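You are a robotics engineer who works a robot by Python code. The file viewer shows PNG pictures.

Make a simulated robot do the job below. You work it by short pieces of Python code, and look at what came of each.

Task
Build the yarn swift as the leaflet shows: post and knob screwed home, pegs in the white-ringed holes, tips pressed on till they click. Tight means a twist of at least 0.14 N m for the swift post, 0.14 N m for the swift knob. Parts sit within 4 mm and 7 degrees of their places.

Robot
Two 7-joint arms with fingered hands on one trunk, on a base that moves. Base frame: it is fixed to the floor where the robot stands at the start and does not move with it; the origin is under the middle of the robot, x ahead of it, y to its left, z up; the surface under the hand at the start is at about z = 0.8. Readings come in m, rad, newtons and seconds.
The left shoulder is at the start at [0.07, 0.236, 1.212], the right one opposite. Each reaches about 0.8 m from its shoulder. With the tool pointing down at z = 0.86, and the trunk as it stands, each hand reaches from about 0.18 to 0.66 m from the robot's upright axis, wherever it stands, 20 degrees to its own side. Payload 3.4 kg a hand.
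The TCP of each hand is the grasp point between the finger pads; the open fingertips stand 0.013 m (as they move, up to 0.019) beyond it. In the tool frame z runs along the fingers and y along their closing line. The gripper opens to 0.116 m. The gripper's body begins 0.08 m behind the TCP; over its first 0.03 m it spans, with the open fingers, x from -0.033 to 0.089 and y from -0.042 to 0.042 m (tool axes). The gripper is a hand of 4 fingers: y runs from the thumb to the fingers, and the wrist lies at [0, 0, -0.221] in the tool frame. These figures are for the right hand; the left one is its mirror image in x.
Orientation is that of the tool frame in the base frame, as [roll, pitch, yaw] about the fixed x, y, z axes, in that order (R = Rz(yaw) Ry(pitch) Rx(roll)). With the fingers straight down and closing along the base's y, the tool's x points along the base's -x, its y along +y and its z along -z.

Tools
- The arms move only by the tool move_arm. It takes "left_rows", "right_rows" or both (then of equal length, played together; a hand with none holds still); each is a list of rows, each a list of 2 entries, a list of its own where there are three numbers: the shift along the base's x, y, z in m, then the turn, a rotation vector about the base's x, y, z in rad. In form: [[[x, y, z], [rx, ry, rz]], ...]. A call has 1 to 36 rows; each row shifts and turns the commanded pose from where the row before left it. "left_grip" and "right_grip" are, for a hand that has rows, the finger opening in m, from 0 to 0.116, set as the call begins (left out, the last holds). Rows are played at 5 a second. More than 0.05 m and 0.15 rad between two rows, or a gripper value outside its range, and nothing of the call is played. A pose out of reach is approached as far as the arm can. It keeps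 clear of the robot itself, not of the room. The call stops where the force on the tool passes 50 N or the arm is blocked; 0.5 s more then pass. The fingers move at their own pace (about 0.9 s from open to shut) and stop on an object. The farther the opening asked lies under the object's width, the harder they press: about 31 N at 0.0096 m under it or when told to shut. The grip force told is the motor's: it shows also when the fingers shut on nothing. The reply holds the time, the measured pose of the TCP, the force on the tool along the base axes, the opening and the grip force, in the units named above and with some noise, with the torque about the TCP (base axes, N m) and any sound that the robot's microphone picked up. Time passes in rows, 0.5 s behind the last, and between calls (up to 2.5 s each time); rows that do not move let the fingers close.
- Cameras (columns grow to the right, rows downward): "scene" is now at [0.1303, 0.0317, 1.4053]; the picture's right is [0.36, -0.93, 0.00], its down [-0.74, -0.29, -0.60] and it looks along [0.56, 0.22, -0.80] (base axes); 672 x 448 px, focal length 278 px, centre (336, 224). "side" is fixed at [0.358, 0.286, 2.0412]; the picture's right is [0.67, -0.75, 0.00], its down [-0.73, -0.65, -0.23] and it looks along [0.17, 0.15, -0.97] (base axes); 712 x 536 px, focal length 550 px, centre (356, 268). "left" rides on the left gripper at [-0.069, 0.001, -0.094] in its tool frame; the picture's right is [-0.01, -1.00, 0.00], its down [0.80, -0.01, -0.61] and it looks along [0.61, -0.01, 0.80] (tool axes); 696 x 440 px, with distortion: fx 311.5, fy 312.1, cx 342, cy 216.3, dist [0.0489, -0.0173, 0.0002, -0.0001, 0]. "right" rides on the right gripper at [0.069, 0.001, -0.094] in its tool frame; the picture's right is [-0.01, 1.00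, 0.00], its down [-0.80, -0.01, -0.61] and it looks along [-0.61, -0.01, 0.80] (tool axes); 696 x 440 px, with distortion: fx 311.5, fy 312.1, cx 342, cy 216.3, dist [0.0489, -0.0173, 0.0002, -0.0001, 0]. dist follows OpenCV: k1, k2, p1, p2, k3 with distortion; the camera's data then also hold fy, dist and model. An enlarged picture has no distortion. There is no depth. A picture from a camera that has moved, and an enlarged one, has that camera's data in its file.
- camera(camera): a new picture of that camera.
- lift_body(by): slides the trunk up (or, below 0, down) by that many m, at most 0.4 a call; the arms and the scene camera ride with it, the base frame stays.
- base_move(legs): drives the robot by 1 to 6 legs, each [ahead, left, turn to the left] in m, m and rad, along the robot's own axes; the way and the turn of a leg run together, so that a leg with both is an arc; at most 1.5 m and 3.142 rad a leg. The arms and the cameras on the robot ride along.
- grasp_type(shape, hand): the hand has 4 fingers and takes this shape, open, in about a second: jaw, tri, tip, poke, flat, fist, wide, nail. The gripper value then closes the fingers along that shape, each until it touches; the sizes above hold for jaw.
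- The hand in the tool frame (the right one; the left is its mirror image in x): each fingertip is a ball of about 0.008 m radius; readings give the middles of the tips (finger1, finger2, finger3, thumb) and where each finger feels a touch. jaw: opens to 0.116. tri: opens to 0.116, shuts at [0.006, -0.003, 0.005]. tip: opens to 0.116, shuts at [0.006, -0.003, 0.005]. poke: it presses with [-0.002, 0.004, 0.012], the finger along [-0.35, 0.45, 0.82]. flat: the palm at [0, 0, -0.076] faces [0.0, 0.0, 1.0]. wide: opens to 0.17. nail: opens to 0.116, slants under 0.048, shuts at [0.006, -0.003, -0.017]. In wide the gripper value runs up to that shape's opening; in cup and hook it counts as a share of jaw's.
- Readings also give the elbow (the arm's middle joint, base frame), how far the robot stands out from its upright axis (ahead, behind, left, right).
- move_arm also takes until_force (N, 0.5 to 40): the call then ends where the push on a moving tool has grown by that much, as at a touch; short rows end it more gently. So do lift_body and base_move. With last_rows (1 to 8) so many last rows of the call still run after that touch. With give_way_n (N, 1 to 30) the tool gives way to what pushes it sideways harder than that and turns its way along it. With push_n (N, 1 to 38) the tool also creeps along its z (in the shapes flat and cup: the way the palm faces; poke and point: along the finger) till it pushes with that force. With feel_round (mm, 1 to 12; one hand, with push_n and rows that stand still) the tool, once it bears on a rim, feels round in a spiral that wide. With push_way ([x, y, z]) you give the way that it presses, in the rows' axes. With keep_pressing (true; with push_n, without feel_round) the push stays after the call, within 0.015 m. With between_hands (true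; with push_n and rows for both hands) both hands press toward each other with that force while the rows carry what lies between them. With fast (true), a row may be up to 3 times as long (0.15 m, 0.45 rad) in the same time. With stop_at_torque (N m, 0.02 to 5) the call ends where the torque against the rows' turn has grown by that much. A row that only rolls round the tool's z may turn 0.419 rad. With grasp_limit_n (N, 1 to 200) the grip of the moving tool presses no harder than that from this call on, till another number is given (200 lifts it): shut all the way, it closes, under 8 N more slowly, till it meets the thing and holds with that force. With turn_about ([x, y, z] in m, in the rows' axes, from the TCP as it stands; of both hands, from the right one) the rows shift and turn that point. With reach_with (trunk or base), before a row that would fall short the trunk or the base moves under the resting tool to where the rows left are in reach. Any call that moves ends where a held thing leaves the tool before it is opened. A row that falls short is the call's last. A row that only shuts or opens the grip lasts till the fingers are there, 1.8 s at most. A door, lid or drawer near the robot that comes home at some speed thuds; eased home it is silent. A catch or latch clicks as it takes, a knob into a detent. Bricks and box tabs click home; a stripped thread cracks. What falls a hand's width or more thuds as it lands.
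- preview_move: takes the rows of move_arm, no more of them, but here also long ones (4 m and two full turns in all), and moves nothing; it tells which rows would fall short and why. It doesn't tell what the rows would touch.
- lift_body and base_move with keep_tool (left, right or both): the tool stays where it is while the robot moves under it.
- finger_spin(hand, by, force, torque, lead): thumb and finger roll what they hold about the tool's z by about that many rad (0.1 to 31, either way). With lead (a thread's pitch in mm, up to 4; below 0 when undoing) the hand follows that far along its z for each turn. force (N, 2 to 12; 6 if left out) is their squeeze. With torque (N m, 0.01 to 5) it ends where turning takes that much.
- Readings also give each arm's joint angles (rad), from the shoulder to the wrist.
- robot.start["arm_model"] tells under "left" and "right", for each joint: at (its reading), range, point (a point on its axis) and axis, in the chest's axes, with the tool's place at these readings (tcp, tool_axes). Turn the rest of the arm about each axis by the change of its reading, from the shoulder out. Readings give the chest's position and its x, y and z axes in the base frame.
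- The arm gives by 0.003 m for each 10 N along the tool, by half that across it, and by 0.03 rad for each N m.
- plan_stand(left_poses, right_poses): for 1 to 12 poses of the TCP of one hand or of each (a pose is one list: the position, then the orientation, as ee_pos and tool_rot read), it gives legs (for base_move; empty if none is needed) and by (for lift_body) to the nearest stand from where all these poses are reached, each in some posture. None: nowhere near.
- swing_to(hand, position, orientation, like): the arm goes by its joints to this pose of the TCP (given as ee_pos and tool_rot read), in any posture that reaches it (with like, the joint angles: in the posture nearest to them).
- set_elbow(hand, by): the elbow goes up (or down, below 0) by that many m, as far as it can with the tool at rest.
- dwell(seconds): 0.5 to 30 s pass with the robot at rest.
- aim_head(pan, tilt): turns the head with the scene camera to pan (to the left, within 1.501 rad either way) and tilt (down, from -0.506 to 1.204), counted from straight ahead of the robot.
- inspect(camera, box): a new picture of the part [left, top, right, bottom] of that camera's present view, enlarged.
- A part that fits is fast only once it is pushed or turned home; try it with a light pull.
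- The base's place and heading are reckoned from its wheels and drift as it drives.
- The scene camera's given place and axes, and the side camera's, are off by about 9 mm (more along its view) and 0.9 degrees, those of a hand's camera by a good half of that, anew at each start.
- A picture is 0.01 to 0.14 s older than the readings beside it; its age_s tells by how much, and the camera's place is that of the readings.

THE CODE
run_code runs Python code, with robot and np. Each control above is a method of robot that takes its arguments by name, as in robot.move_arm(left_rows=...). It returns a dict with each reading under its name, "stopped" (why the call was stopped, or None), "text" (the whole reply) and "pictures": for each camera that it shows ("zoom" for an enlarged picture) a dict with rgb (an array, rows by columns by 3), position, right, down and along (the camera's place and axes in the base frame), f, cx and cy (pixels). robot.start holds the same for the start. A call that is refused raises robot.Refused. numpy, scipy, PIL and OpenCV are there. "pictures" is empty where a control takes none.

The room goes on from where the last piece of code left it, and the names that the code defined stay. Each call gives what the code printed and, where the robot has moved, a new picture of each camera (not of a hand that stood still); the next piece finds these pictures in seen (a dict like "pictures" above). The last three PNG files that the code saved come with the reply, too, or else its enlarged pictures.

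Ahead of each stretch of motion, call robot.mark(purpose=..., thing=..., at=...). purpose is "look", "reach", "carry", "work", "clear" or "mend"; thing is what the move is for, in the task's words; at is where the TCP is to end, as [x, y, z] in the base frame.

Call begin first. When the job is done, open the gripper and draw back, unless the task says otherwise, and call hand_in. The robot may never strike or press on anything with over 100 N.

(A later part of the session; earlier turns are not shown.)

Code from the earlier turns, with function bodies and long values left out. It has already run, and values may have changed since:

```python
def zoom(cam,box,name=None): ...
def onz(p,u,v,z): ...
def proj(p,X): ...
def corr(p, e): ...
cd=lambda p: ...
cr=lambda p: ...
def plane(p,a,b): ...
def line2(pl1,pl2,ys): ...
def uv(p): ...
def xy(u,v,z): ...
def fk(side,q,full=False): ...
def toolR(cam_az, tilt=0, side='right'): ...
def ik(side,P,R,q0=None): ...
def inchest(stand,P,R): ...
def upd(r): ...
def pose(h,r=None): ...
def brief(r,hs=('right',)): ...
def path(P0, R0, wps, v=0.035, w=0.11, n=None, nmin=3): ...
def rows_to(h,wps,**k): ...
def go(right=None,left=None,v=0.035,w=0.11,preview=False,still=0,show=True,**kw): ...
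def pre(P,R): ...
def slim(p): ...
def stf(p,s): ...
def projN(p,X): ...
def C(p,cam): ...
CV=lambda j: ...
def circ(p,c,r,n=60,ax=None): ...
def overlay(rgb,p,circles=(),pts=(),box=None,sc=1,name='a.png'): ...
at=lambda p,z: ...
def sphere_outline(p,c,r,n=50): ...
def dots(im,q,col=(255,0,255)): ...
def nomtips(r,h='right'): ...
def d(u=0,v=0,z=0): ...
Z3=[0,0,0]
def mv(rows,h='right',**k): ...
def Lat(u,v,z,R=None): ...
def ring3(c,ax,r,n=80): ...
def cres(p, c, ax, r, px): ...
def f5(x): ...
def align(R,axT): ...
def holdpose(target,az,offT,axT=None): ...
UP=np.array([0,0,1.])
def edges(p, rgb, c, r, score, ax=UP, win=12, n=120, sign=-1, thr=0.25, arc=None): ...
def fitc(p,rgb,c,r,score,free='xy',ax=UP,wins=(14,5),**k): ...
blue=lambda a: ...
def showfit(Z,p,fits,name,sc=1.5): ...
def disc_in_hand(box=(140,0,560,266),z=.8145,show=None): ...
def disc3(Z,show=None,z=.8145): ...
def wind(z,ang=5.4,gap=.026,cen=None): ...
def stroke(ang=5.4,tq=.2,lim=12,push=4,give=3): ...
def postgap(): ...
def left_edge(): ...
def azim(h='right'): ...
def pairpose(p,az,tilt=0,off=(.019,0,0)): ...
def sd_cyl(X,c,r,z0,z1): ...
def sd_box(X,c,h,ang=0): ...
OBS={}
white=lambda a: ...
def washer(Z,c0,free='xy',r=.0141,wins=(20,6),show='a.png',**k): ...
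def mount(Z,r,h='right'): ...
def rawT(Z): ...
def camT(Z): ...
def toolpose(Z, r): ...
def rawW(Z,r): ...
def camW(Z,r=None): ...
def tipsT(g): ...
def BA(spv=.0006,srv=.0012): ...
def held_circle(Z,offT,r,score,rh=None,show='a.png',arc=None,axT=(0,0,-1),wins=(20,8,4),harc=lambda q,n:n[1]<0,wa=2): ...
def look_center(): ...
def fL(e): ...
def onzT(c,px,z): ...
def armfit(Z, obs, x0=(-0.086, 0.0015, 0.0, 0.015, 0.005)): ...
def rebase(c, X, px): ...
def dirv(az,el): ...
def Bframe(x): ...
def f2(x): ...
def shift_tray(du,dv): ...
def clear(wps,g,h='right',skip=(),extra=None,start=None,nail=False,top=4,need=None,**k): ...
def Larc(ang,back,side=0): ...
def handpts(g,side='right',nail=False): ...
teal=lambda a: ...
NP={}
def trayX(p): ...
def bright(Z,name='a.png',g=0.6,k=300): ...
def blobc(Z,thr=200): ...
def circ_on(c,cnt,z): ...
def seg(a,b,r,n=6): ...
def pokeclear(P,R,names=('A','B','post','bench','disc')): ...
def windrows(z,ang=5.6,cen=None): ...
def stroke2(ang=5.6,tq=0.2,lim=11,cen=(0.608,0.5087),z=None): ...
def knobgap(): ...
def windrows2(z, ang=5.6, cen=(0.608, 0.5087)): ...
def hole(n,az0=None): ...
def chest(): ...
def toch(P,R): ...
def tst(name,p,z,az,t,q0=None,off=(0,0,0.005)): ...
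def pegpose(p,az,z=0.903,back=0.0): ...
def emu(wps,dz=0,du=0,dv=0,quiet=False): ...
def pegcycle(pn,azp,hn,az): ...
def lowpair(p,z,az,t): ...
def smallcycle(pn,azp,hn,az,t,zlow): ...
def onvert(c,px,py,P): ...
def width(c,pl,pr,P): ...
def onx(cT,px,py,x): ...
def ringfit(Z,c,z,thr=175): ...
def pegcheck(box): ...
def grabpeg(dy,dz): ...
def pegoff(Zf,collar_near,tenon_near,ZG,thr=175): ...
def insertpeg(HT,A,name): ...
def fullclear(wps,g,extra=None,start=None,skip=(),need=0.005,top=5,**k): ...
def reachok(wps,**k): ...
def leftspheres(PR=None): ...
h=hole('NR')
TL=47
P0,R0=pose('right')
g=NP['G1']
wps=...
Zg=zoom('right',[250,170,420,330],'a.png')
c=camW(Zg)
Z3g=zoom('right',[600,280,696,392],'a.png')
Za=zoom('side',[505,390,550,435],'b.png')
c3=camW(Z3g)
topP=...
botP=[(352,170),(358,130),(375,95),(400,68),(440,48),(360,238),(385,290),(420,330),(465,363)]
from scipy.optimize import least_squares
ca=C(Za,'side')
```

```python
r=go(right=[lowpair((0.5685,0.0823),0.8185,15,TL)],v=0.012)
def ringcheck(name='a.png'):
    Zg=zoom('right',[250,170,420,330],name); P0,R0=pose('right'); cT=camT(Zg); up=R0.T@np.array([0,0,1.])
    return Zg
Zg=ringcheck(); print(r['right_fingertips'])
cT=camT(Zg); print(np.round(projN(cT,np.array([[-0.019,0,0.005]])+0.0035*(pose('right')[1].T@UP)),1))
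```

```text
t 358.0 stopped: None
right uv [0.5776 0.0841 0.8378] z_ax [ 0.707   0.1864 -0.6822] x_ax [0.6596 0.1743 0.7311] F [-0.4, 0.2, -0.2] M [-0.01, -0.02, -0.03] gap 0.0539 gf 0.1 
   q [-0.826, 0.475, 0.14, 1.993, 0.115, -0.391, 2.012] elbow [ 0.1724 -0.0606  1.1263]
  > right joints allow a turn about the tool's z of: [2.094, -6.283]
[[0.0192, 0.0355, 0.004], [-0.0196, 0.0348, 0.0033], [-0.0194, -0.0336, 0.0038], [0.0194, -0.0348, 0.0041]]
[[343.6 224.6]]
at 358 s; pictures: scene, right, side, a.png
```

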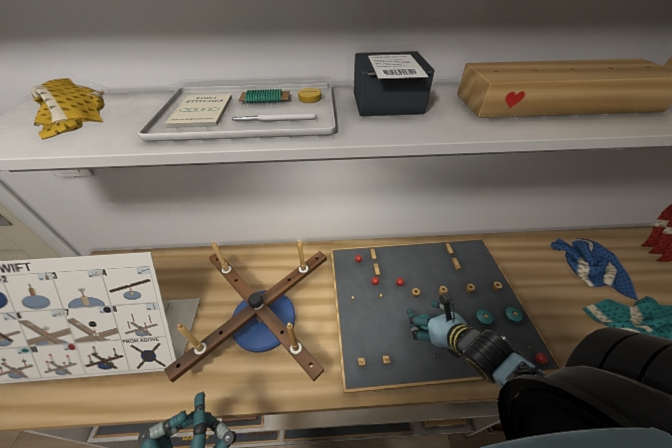

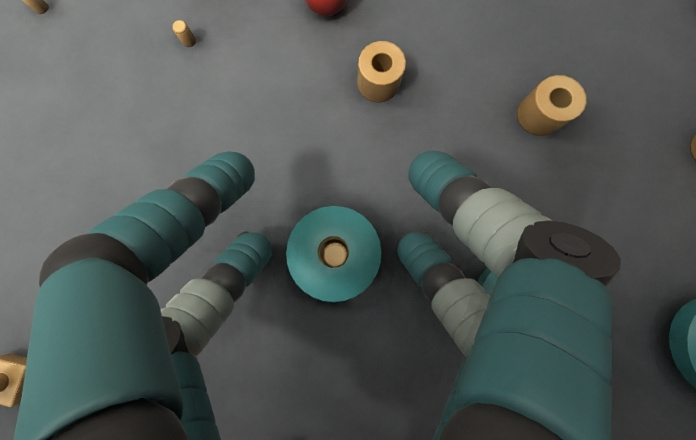

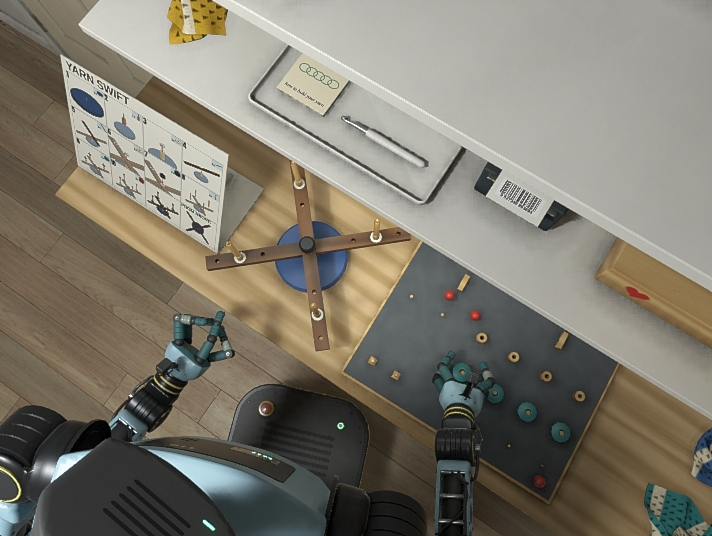

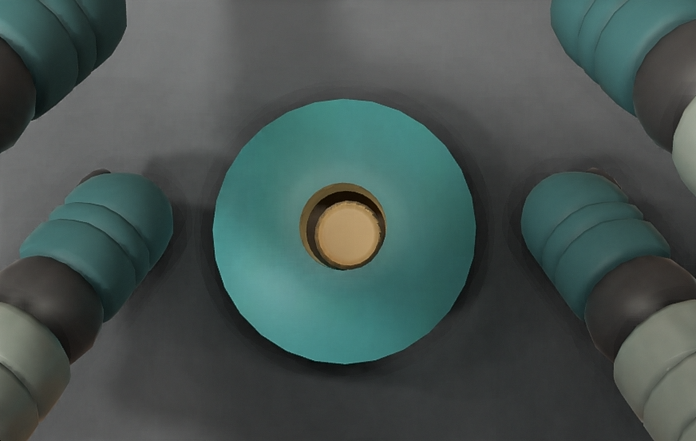

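```python
def ringpos(Z,px=(344,228),z0=0.822):
    c=camW(Z); o=[]
    for z in (z0-0.003,z0+0.003):
        f=fitc(c,Z['rgb'],onz(c,*px,z),0.02,teal,free='xyr'); o.append((f[0],f[1],f[3]))
    k=(0.02-o[0][1])/(o[1][1]-o[0][1]); H=o[0][0]+k*(o[1][0]-o[0][0])
    return H,o[0][2]
def pinchpt():
    P,R=pose('right'); return P+R@np.array([-0.019,0,0.0045])
H,e=ringpos(Zg); print(np.round(uv(H),4),e,np.round(uv(pinchpt()),4))
```

```text
[0.5672 0.0819 0.8223] 0.2016477837501984 [0.5682 0.0817 0.8208]
at 358 s; pictures: none, as the robot has not moved
```

```python
def grabring(H):
    sh=H+np.array([0,0,-0.0037])-pinchpt()
    if np.linalg.norm(sh)>0.0007: r=mv([[sh.tolist(),Z3]])
    r=mv([[Z3,Z3]],right_grip=0.031,grasp_limit_n=10)
    print(r['right_fingertips'])
    return r
r=grabring(H)
Zg=ringcheck()
```

```text
t 358.6 stopped: None
right uv [0.5763 0.0852 0.836 ] z_ax [ 0.7073  0.1853 -0.6822] x_ax [0.6596 0.1743 0.7311] F [0.1, 0.1, -0.5] M [0.03, -0.02, 0.0] gap 0.0539 gf 0.2 
   q [-0.826, 0.471, 0.138, 1.986, 0.112, -0.386, 2.011] elbow [ 0.1691 -0.058   1.1262]
  > right joints allow a turn about the tool's z of: [2.094, -6.283]
t 360.6 stopped: None
right uv [0.5759 0.0856 0.8362] z_ax [ 0.7073  0.1853 -0.6822] x_ax [0.6596 0.1743 0.7311] F [-0.2, -1.1, 1.4] M [-0.04, 0.03, -0.06] gap 0.0308 gf 0.0 
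   q [-0.826, 0.469, 0.136, 1.986, 0.11, -0.386, 2.009] elbow [ 0.1691 -0.058   1.1262]
  > left_mean force: [0.03, -0.1, -0.01]
  > right_mean force: [0.02, -0.34, 0.41]
  > right_touch: [-, [-0.0204, 0.0218, 0.0073], [-0.0192, -0.0199, 0.0059], -]
  > right joints allow a turn about the tool's z of: [2.094, -6.283]
[[0.0195, 0.0222, 0.0053], [-0.0185, 0.0262, 0.0053], [-0.0186, -0.026, 0.0051], [0.0195, -0.0236, 0.0051]]
at 361 s; pictures: scene, right, side, a.png
```

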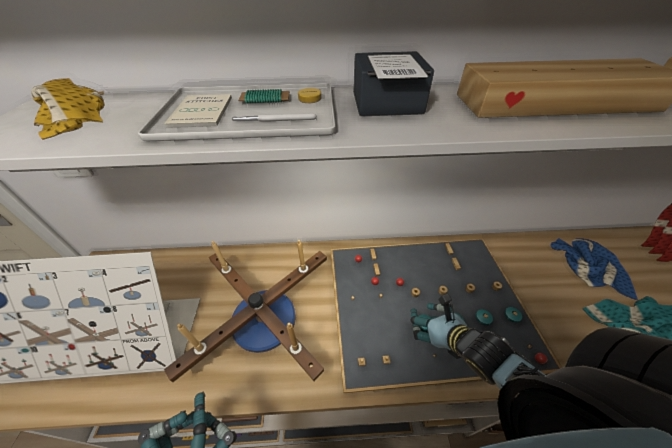

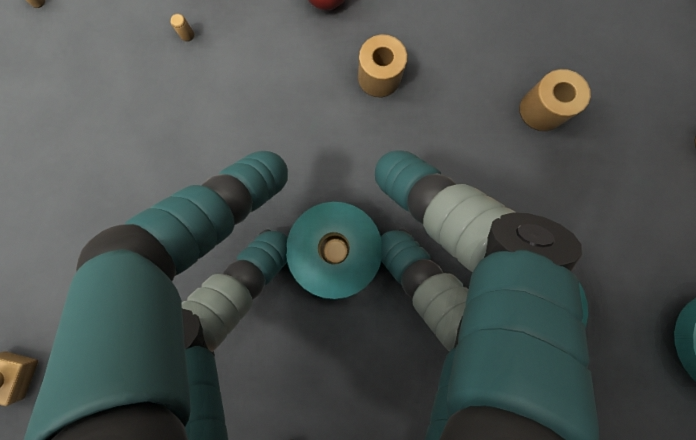

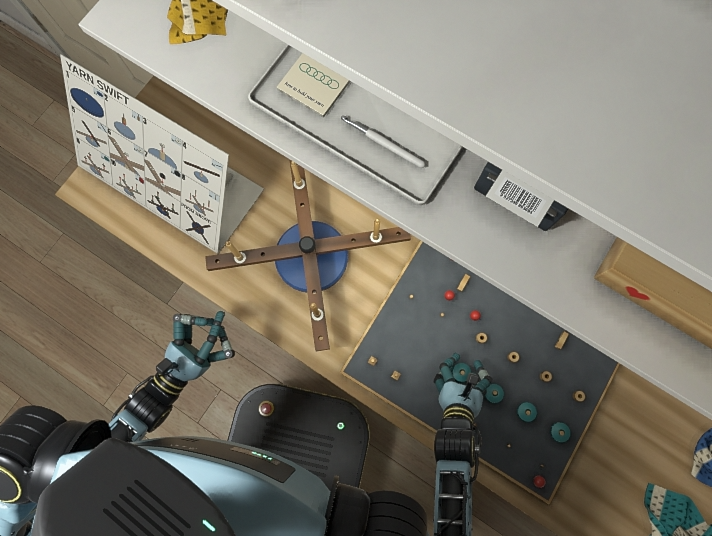

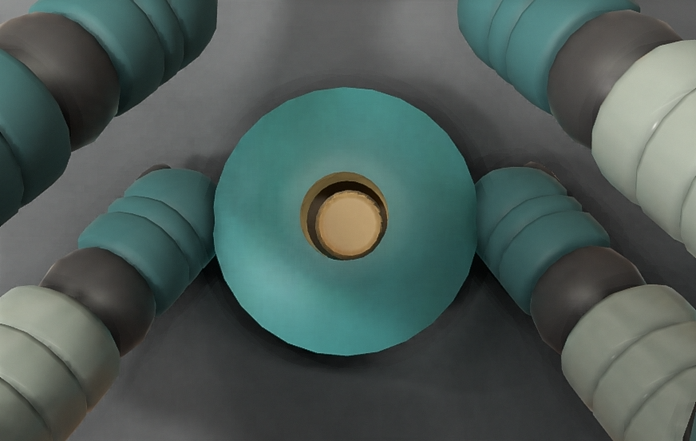

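```python
upT=toolR(0,TL).T@UP; fw=np.cross([0,1.,0],upT)
RINGX=np.array([np.r_[np.array([-0.019,0,0.005])+0.0145*(np.cos(a)*np.array([0,1.,0])+np.sin(a)*fw),0.006] for a in np.linspace(0,2*np.pi,10,endpoint=False)])
PEG={'FL':np.array([0.7194,0.6098]),'FR':np.array([0.7089,0.3985]),'NL':np.array([0.5080,0.6195]),'NR':np.array([0.4962,0.4085])}
for k_,p_ in PEG.items(): OBS['p'+k_]=('c',tuple(p_),0.006,0.88,1.01)
OBS.pop('G1',None)
P0,R0=pose('right'); h=PEG['FL']; az=55
wps=[(at(P0,P0[2]+0.022),R0),lowpair((0.605,0.24),0.945,32,TL),lowpair((0.625,0.45),1.025,48,TL),lowpair(h,1.03,az,TL)]
fullclear(wps[1:],0.031,RINGX,start=wps[0],need=None)
fullclear([lowpair(h,0.919,az,TL)],0.054,None,start=wps[-1],need=None)
reachok(wps+[lowpair(h,0.919,az,TL)])
```

```text
20 rows; reach 0.290-0.531 [('pinG1', 11, 'held', 1), ('pFL', 14, 'held', 19), ('lamp', 25, 'housing', 20), ('tray', 28, 'tip', 1), ('G2', 34, 'finger', 1)]
6 rows; reach 0.532-0.566 [('pFL', 21, 'tip', 2), ('B', 27, 'tip', 6), ('lamp', 28, 'housing', 1), ('leaf13', 37, 'tip', 1), ('shelf', 37, 'housing', 1)]
every row is in reach
at 361 s; pictures: scene, side
```

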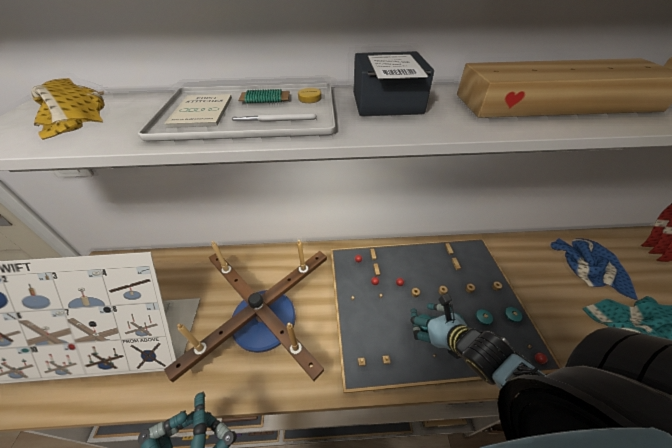

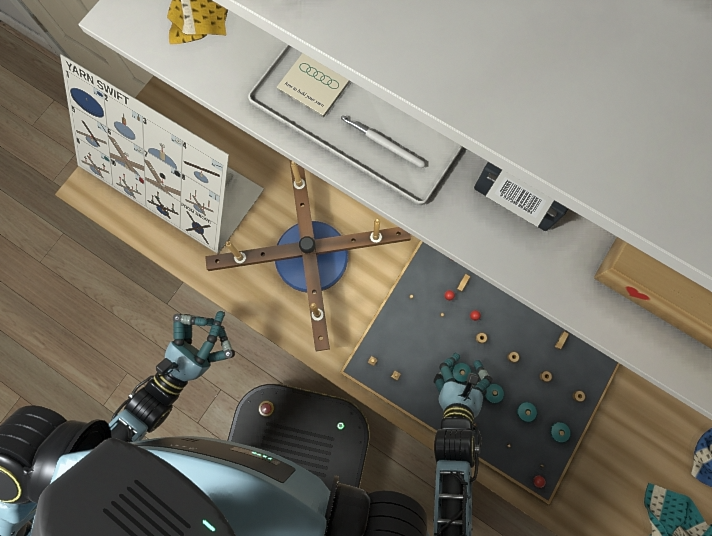

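```python
wps[-1]=lowpair(h,1.024,az,TL); wps[-2]=lowpair((0.625,0.45),1.022,48,TL)
fullclear(wps[1:],0.031,RINGX,start=wps[0],need=0.004)
robot.mark(purpose='carry',thing='first green ring',at=lowpair(h,0.919,az,TL)[0].tolist())
r=go(right=wps)
Zg=ringcheck()
Zl=zoom('left',[230,50,340,150],'b.png')
```

```text
20 rows; reach 0.290-0.533 [('pFL', 8, 'held', 19), ('pinG1', 11, 'held', 1), ('tray', 29, 'tip', 1), ('lamp', 30, 'housing', 20), ('G2', 34, 'finger', 1)]
t 366.0 stopped: None
right uv [0.727  0.617  1.0395] z_ax [ 0.4196  0.5987 -0.6822] x_ax [0.3888 0.5606 0.7311] F [-0.2, 0.5, 0.7] M [0.01, -0.02, 0.02] gap 0.0309 gf 0.1 
   q [0.838, -0.112, -0.656, 1.059, 0.386, -0.979, 1.609] elbow [0.4587 0.2364 1.1469]
  > right_touch: [-, [-0.0187, 0.0204, 0.0048], [-0.0183, -0.0187, 0.005], -]
  > right joints allow a turn about the tool's z of: [1.047, -5.411]
at 366 s; pictures: scene, right, side, a.png, b.png
```

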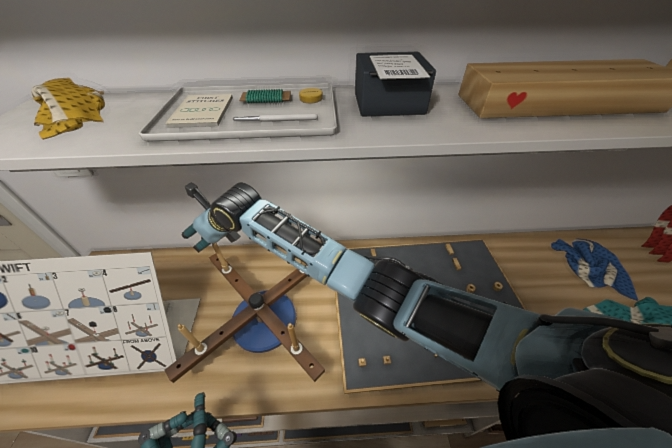

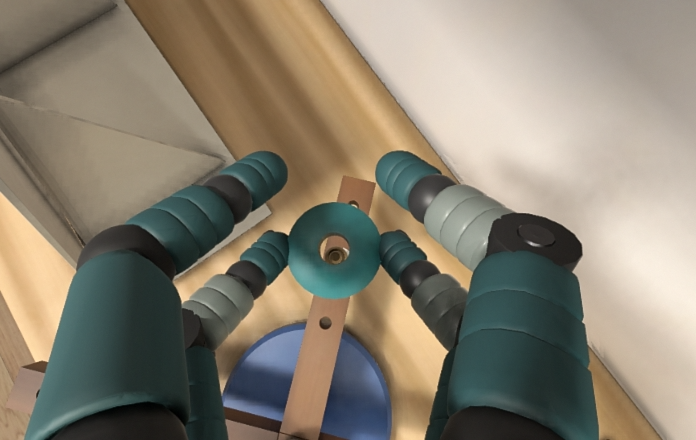

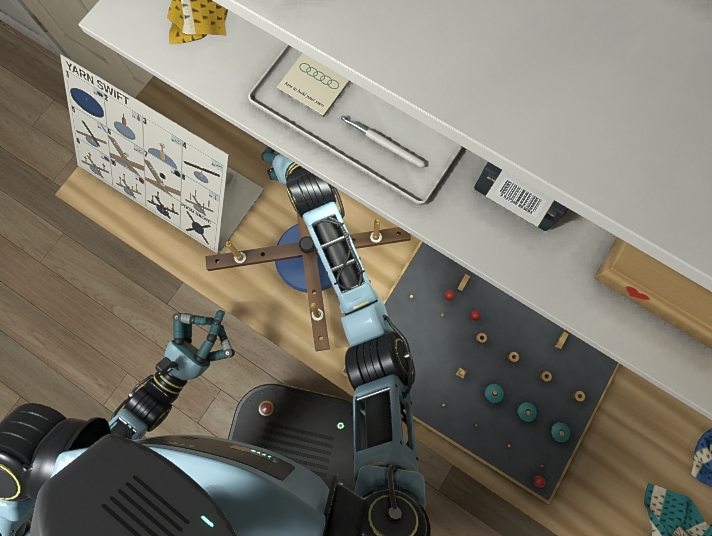

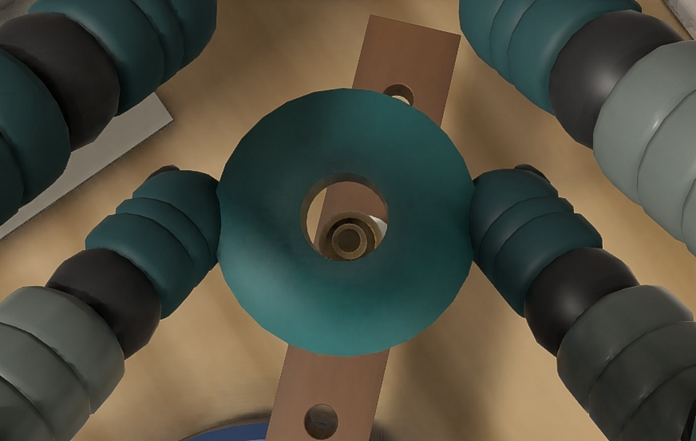

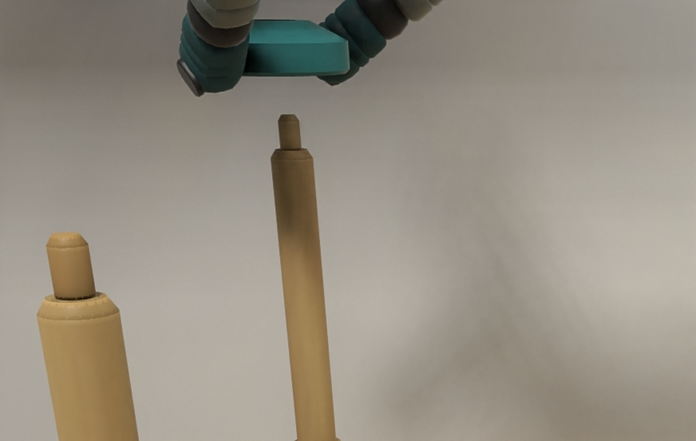

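```python
def ringoff(Z,pegpx,holepx,zpeg=1.0096):
    c=camW(Z); pp=pinchpt()
    a=onz(c,*pegpx,zpeg); b=onz(c,*holepx,pp[2]+0.008)
    print('peg',np.round(uv(a),4),'hole',np.round(uv(b),4),'pinch',np.round(uv(pp),4))
    o=a-b; o[2]=0; return o,pp[2],a
o,zp,pa=ringoff(Zg,(348.5,241),(345,217))
robot.mark(purpose='work',thing='first green ring',at=lowpair(h,0.919,az,TL)[0].tolist())
dn=zp-0.990
r=mv([[(o*0.7+[0,0,-0.003]).tolist(),Z3],[(o*0.3+[0,0,-0.004]).tolist(),Z3]]+[[[0,0,-(dn-0.007)/6],Z3]]*6,until_force=2.5)
Zg=ringcheck()
Zl=zoom('left',[230,50,340,150],'b.png')
```

```text
peg [0.7206 0.6084 1.0096] hole [0.7222 0.6105 1.0305] pinch [0.7215 0.6091 1.0225]
t 368.2 stopped: None
right uv [0.7239 0.615  1.0057] z_ax [ 0.4196  0.5987 -0.6822] x_ax [0.3888 0.5606 0.7311] F [0.4, 0.4, -0.8] M [-0.01, -0.01, 0.0] gap 0.0309 gf 0.1 
   q [0.796, -0.115, -0.663, 1.011, 0.374, -0.899, 1.59] elbow [0.4523 0.2342 1.1367]
  > right_touch: [-, [-0.0187, 0.0201, 0.005], [-0.0192, -0.0183, 0.0052], -]
  > right joints allow a turn about the tool's z of: [1.047, -5.585]
at 368 s; pictures: scene, right, side, a.png, b.png
```

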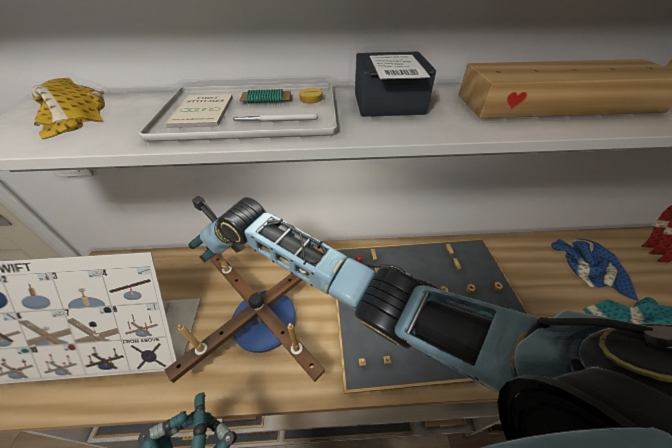

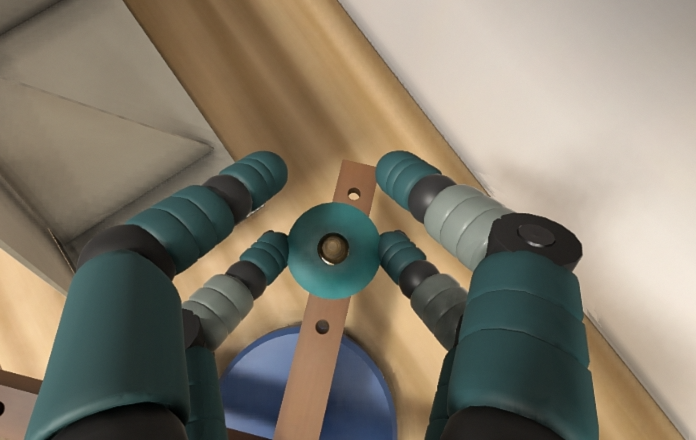

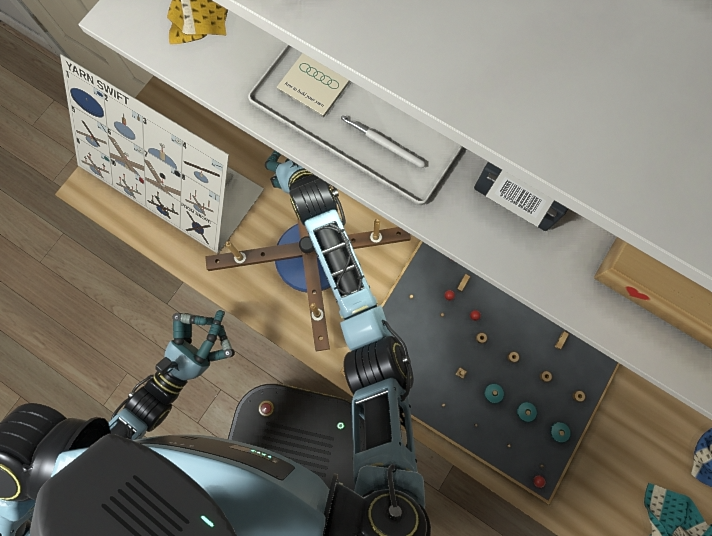

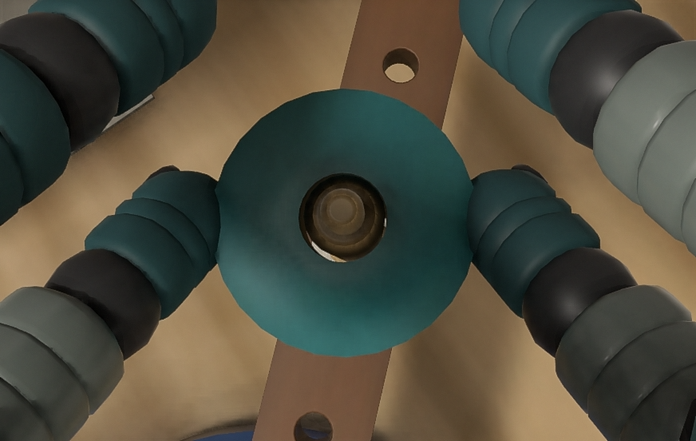

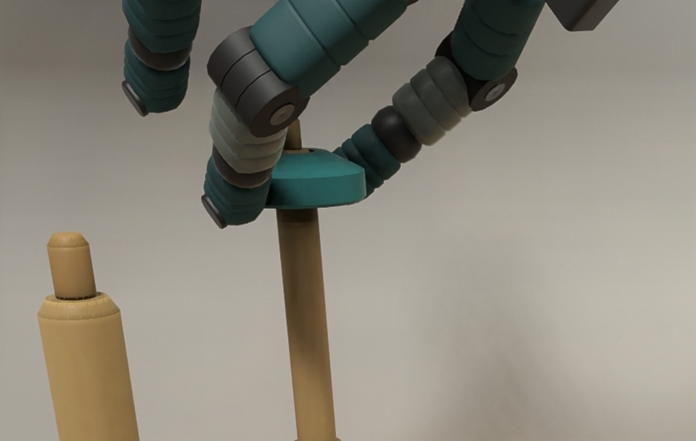

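```python
dn=pinchpt()[2]-0.9185
r=mv([[[0,0,-dn/12],Z3]]*12,until_force=2.5)
print(np.round(uv(pinchpt()),4))
Zg=ringcheck()
Zl=zoom('left',[230,90,340,190],'b.png')
```

```text
t 371.8 stopped: None
right uv [0.7237 0.6132 0.936 ] z_ax [ 0.418   0.5999 -0.6822] x_ax [0.3888 0.5606 0.7311] F [0.5, -0.7, 0.3] M [0.0, -0.01, -0.03] gap 0.0308 gf 0.0 
   q [0.778, -0.169, -0.661, 0.759, 0.387, -0.672, 1.51] elbow [0.442  0.2477 1.1375]
  > right_touch: [-, [-0.0197, 0.0201, 0.0046], [-0.0184, -0.0193, 0.0053], -]
  > right joints allow a turn about the tool's z of: [1.047, -5.585]
[0.7182 0.6052 0.919 ]
at 372 s; pictures: scene, right, side, a.png, b.png
```

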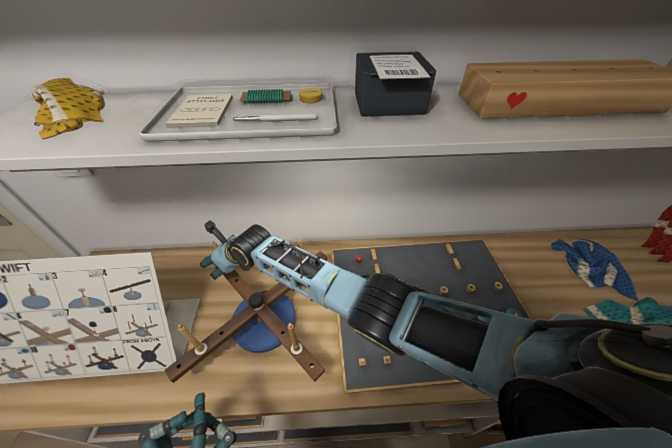

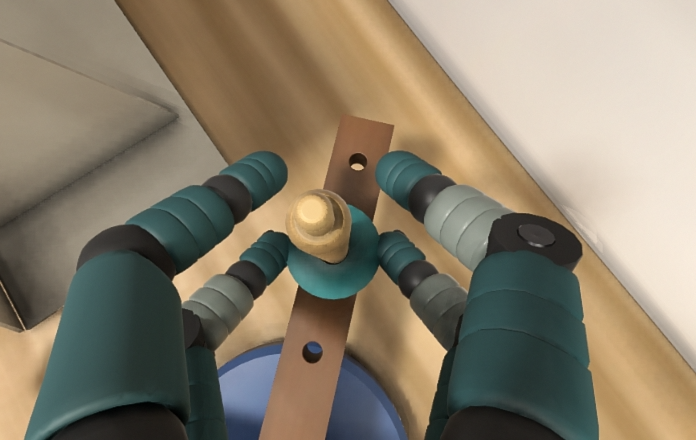

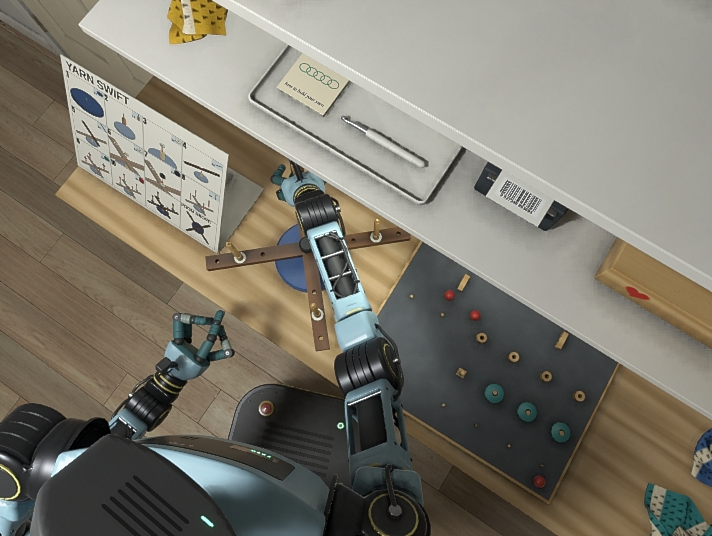

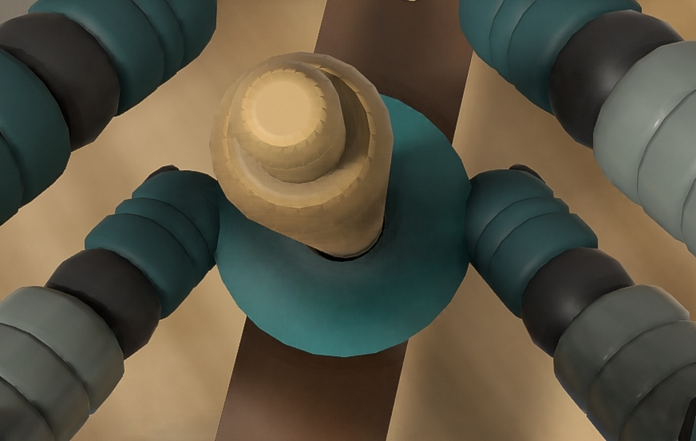

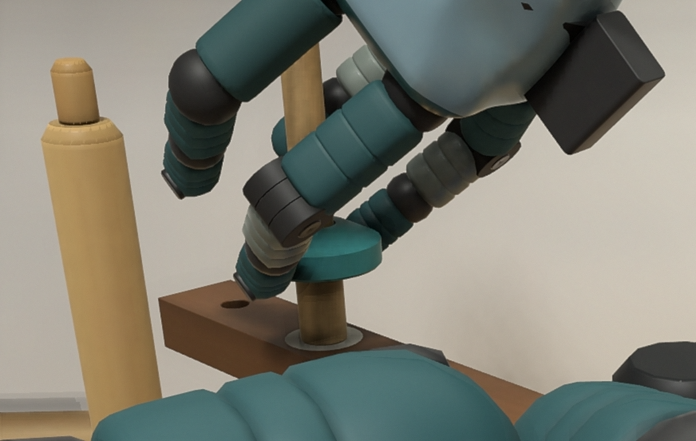

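```python
def ringobs(k): OBS['r'+k]=('c',tuple(PEG[k]),0.02,0.912,0.926)
def backoff(az,back=0.05,up=0.02):
    P0,R0=pose('right'); return (P0+xy(-back*np.cos(np.radians(az)),-back*np.sin(np.radians(az)),up),R0)
w1=backoff(55,0.045,0.03)
robot.mark(purpose='clear',thing='first green ring',at=w1[0].tolist())
r=mv([[Z3,Z3]],right_grip=0.054)
ringobs('FL'); g=NP['G2']
wps=[w1,lowpair((0.63,0.45),1.02,48,TL),lowpair((0.60,0.22),0.95,30,TL),lowpair(g,0.865,8,TL),lowpair(g,0.8205,5,TL)]
fullclear(wps,0.054,need=0.003)
assert reachok(wps)
robot.mark(purpose='reach',thing='second green ring',at=wps[-1][0].tolist())
r=go(right=wps)
Zg=ringcheck(); H,e=ringpos(Zg); print(np.round(uv(H),4),e,np.round(uv(pinchpt()),4))
Zl=zoom('left',[230,90,340,190],'b.png')
```

```text
t 373.9 stopped: None
right uv [0.7238 0.6131 0.9361] z_ax [ 0.4196  0.5987 -0.6822] x_ax [0.3888 0.5606 0.7311] F [0.2, -0.1, 0.8] M [0.03, -0.02, 0.02] gap 0.0534 gf 0.0 
   q [0.778, -0.169, -0.661, 0.759, 0.387, -0.672, 1.51] elbow [0.442  0.2477 1.1375]
  > left_mean force: [0.0, -0.03, 0.01]
  > right_mean force: [-0.06, -0.16, 0.18]
  > right joints allow a turn about the tool's z of: [1.047, -5.585]
23 rows; reach 0.277-0.556 [('tray', 5, 'tip', 23), ('rFL', 6, 'tip', 1), ('G2', 7, 'tip', 23), ('G3', 11, 'finger', 23), ('bench', 12, 'tip', 23)]
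every row is in reach
t 379.8 stopped: None
right uv [0.5768 0.0045 0.8381] z_ax [ 0.7281  0.0665 -0.6822] x_ax [0.6798 0.0568 0.7311] F [0.5, -0.1, -0.5] M [0.02, -0.04, 0.03] gap 0.0537 gf 0.0 
   q [-0.887, 0.424, 0.307, 1.936, 0.246, -0.344, 1.967] elbow [ 0.1505 -0.0596  1.1369]
  > right joints allow a turn about the tool's z of: [2.094, -6.283]
[ 0.5674 -0.0001  0.8219] 0.20098719783458735 [0.5671 0.0037 0.8211]
at 380 s; pictures: scene, right, side, a.png, b.png
```

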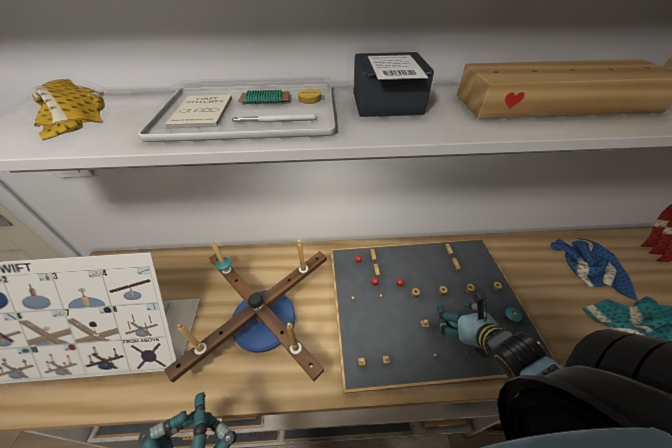

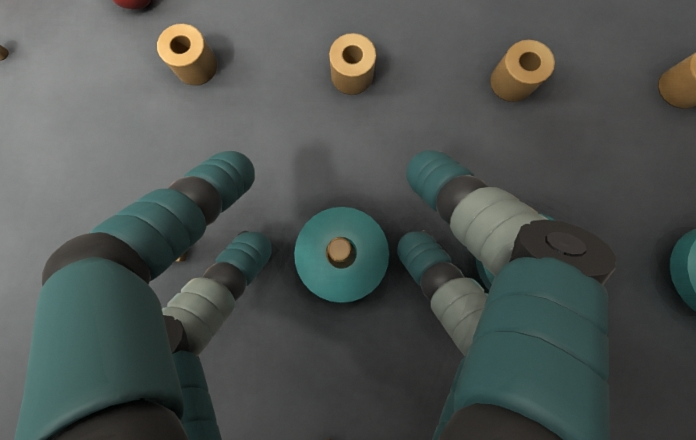

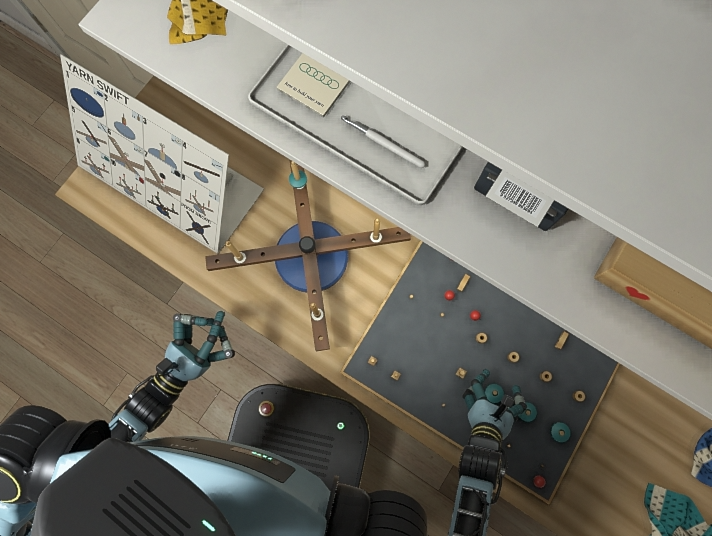

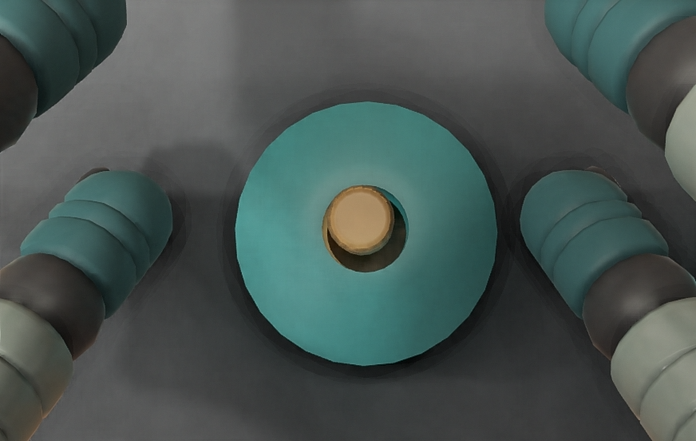

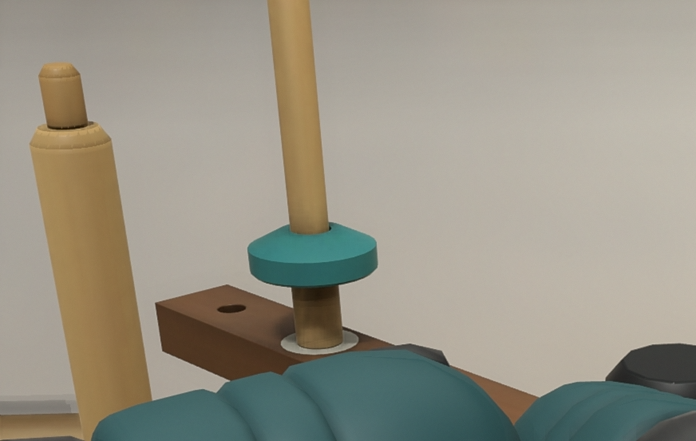

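```python
r=grabring(H)
assert r.get('right_touch') is not None
OBS.pop('G2',None)
P0,R0=pose('right'); h=PEG['FR']; az=35
wps=[(at(P0,P0[2]+0.022),R0),lowpair((0.625,0.16),0.93,18,TL),lowpair((0.68,0.32),1.015,30,TL),lowpair(h,1.024,az,TL)]
fullclear(wps[1:],0.031,RINGX,start=wps[0],need=0.004)
fullclear([lowpair(h,0.919,az,TL)],0.054,None,start=wps[-1])
assert reachok(wps+[lowpair(h,0.919,az,TL)])
robot.mark(purpose='carry',thing='second green ring',at=lowpair(h,0.919,az,TL)[0].tolist())
r=go(right=wps)
Zg=ringcheck()
Zl=zoom('left',[370,50,480,150],'b.png')
```

```text
t 380.5 stopped: None
right uv [0.5775 0.0021 0.8353] z_ax [ 0.7281  0.0665 -0.6822] x_ax [0.6798 0.0568 0.7311] F [-0.4, 0.5, 0.8] M [0.0, -0.02, 0.0] gap 0.0537 gf 0.1 
   q [-0.883, 0.433, 0.305, 1.92, 0.253, -0.333, 1.965] elbow [ 0.1536 -0.0578  1.1347]
  > right joints allow a turn about the tool's z of: [2.094, -6.283]
t 382.0 stopped: None
right uv [0.5773 0.0017 0.8352] z_ax [ 0.7281  0.0665 -0.6822] x_ax [0.6798 0.0568 0.7311] F [-1.1, -0.7, 0.0] M [-0.01, 0.02, 0.01] gap 0.0316 gf 0.1 
   q [-0.885, 0.433, 0.305, 1.918, 0.253, -0.332, 1.965] elbow [ 0.1536 -0.0578  1.1347]
  > left_mean force: [-0.05, 0.0, 0.06]
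  > right_mean force: [0.23, -0.05, -0.03]
  > right_touch: [-, [-0.0184, 0.0199, 0.0049], [-0.0189, -0.0186, 0.005], -]
  > right joints allow a turn about the tool's z of: [2.094, -6.283]
[[0.0182, 0.018, 0.0033], [-0.0191, 0.0273, 0.0057], [-0.0189, -0.026, 0.0047], [0.0187, -0.0205, 0.0041]]
16 rows; reach 0.297-0.389 [('pFR', 7, 'held', 15), ('pinG2', 10, 'held', 1), ('tray', 27, 'tip', 1), ('pinG1', 31, 'tip', 2), ('G3', 32, 'finger', 1)]
5 rows; reach 0.391-0.434 [('pFR', 21, 'tip', 2), ('A', 23, 'tip', 5), ('shelf', 55, 'housing', 1), ('lamp', 65, 'housing', 1), ('knob', 67, 'knuckle', 5)]
every row is in reach
t 386.7 stopped: None
right uv [0.7168 0.4031 1.0406] z_ax [ 0.6022  0.4206 -0.6786] x_ax [0.556  0.389  0.7345] F [-0.2, -0.1, -0.1] M [-0.01, 0.0, 0.01] gap 0.032 gf 0.1 
   q [0.353, 0.304, -0.447, 1.897, 0.223, -1.269, 1.871] elbow [0.4056 0.0883 1.0718]
  > right_touch: [-, [-0.018, 0.0186, 0.0056], [-0.0187, -0.0197, 0.0054], -]
  > right joints allow a turn about the tool's z of: [1.396, -6.283]
at 387 s; pictures: scene, right, side, a.png, b.png
```

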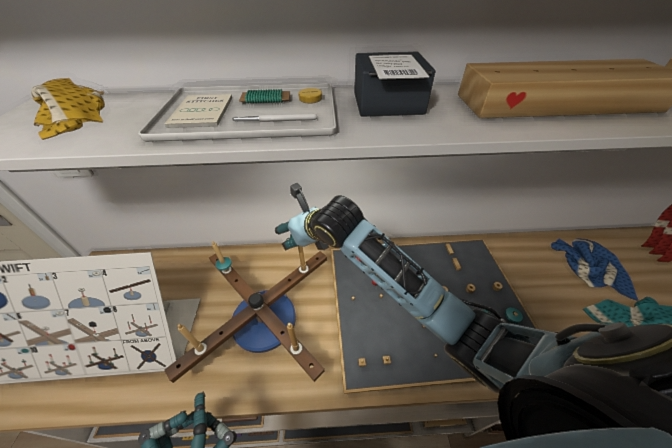

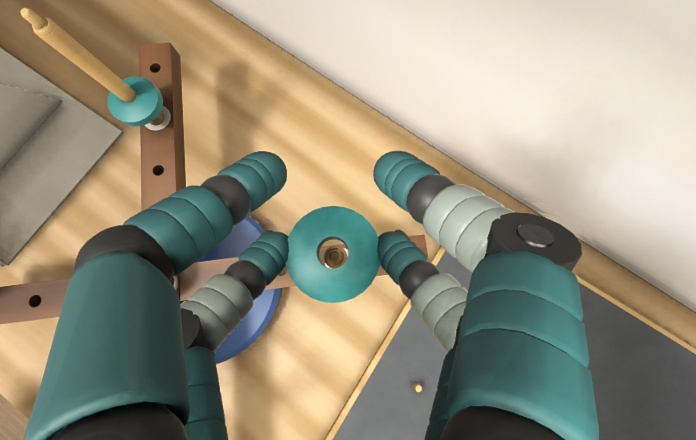

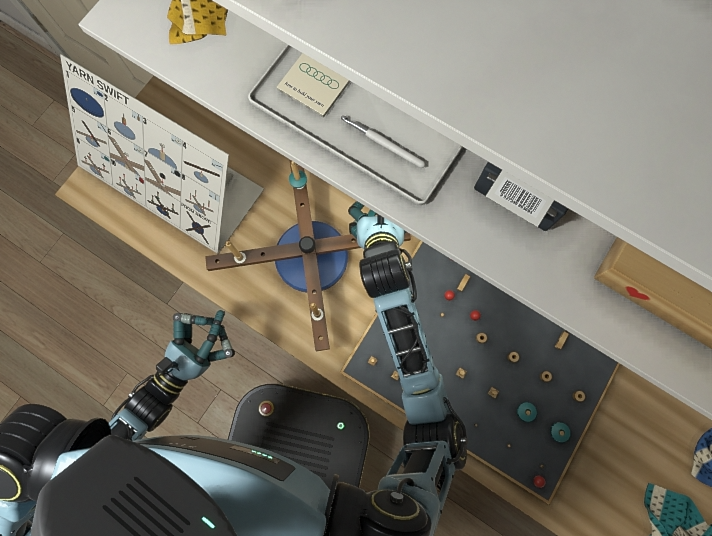

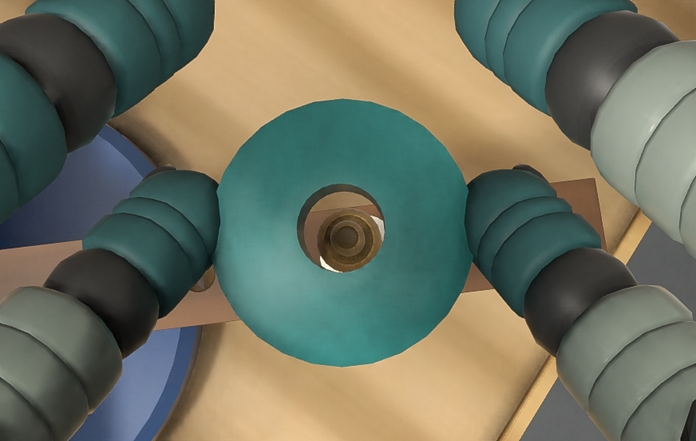

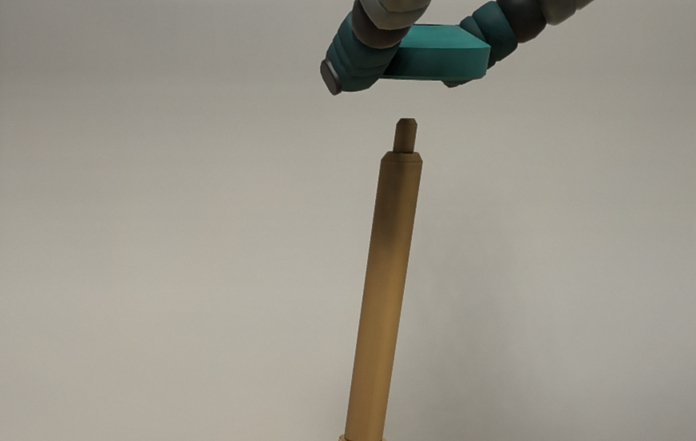

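```python
def slidering(o,zp,name,zend=0.9185):
    P0,R0=pose('right'); dn=zp-zend
    robot.mark(purpose='work',thing=name,at=(P0+o+np.array([0,0,-dn])).tolist())
    n=int(np.ceil((dn-0.007)/0.006))
    r=mv([[(o*0.7+[0,0,-0.003]).tolist(),Z3],[(o*0.3+[0,0,-0.004]).tolist(),Z3]]+[[[0,0,-(dn-0.007)/n],Z3]]*n,until_force=2.5)
    print('pinch',np.round(uv(pinchpt()),4)); return r
o,zp,pa=ringoff(Zg,(347,238),(341,228))
r=slidering(o,zp,'second green ring')
Zg=ringcheck()
Zl=zoom('left',[370,90,480,190],'b.png')
```

```text
peg [0.7081 0.3967 1.0096] hole [0.7084 0.397  1.0316] pinch [0.7089 0.3976 1.0236]
t 391.6 stopped: None
right uv [0.7166 0.4013 0.9354] z_ax [ 0.6019  0.4187 -0.68  ] x_ax [0.5568 0.3904 0.7332] F [-1.2, -0.2, -0.7] M [0.02, -0.03, -0.01] gap 0.0316 gf 0.1 
   q [0.244, 0.305, -0.504, 1.681, 0.147, -0.953, 1.895] elbow [0.3796 0.0851 1.0601]
  > right_touch: [-, [-0.0185, 0.0201, 0.0052], [-0.0188, -0.0205, 0.0053], -]
  > right joints allow a turn about the tool's z of: [1.222, -6.283]
pinch [0.7088 0.3958 0.9184]
at 392 s; pictures: scene, right, side, a.png, b.png
```

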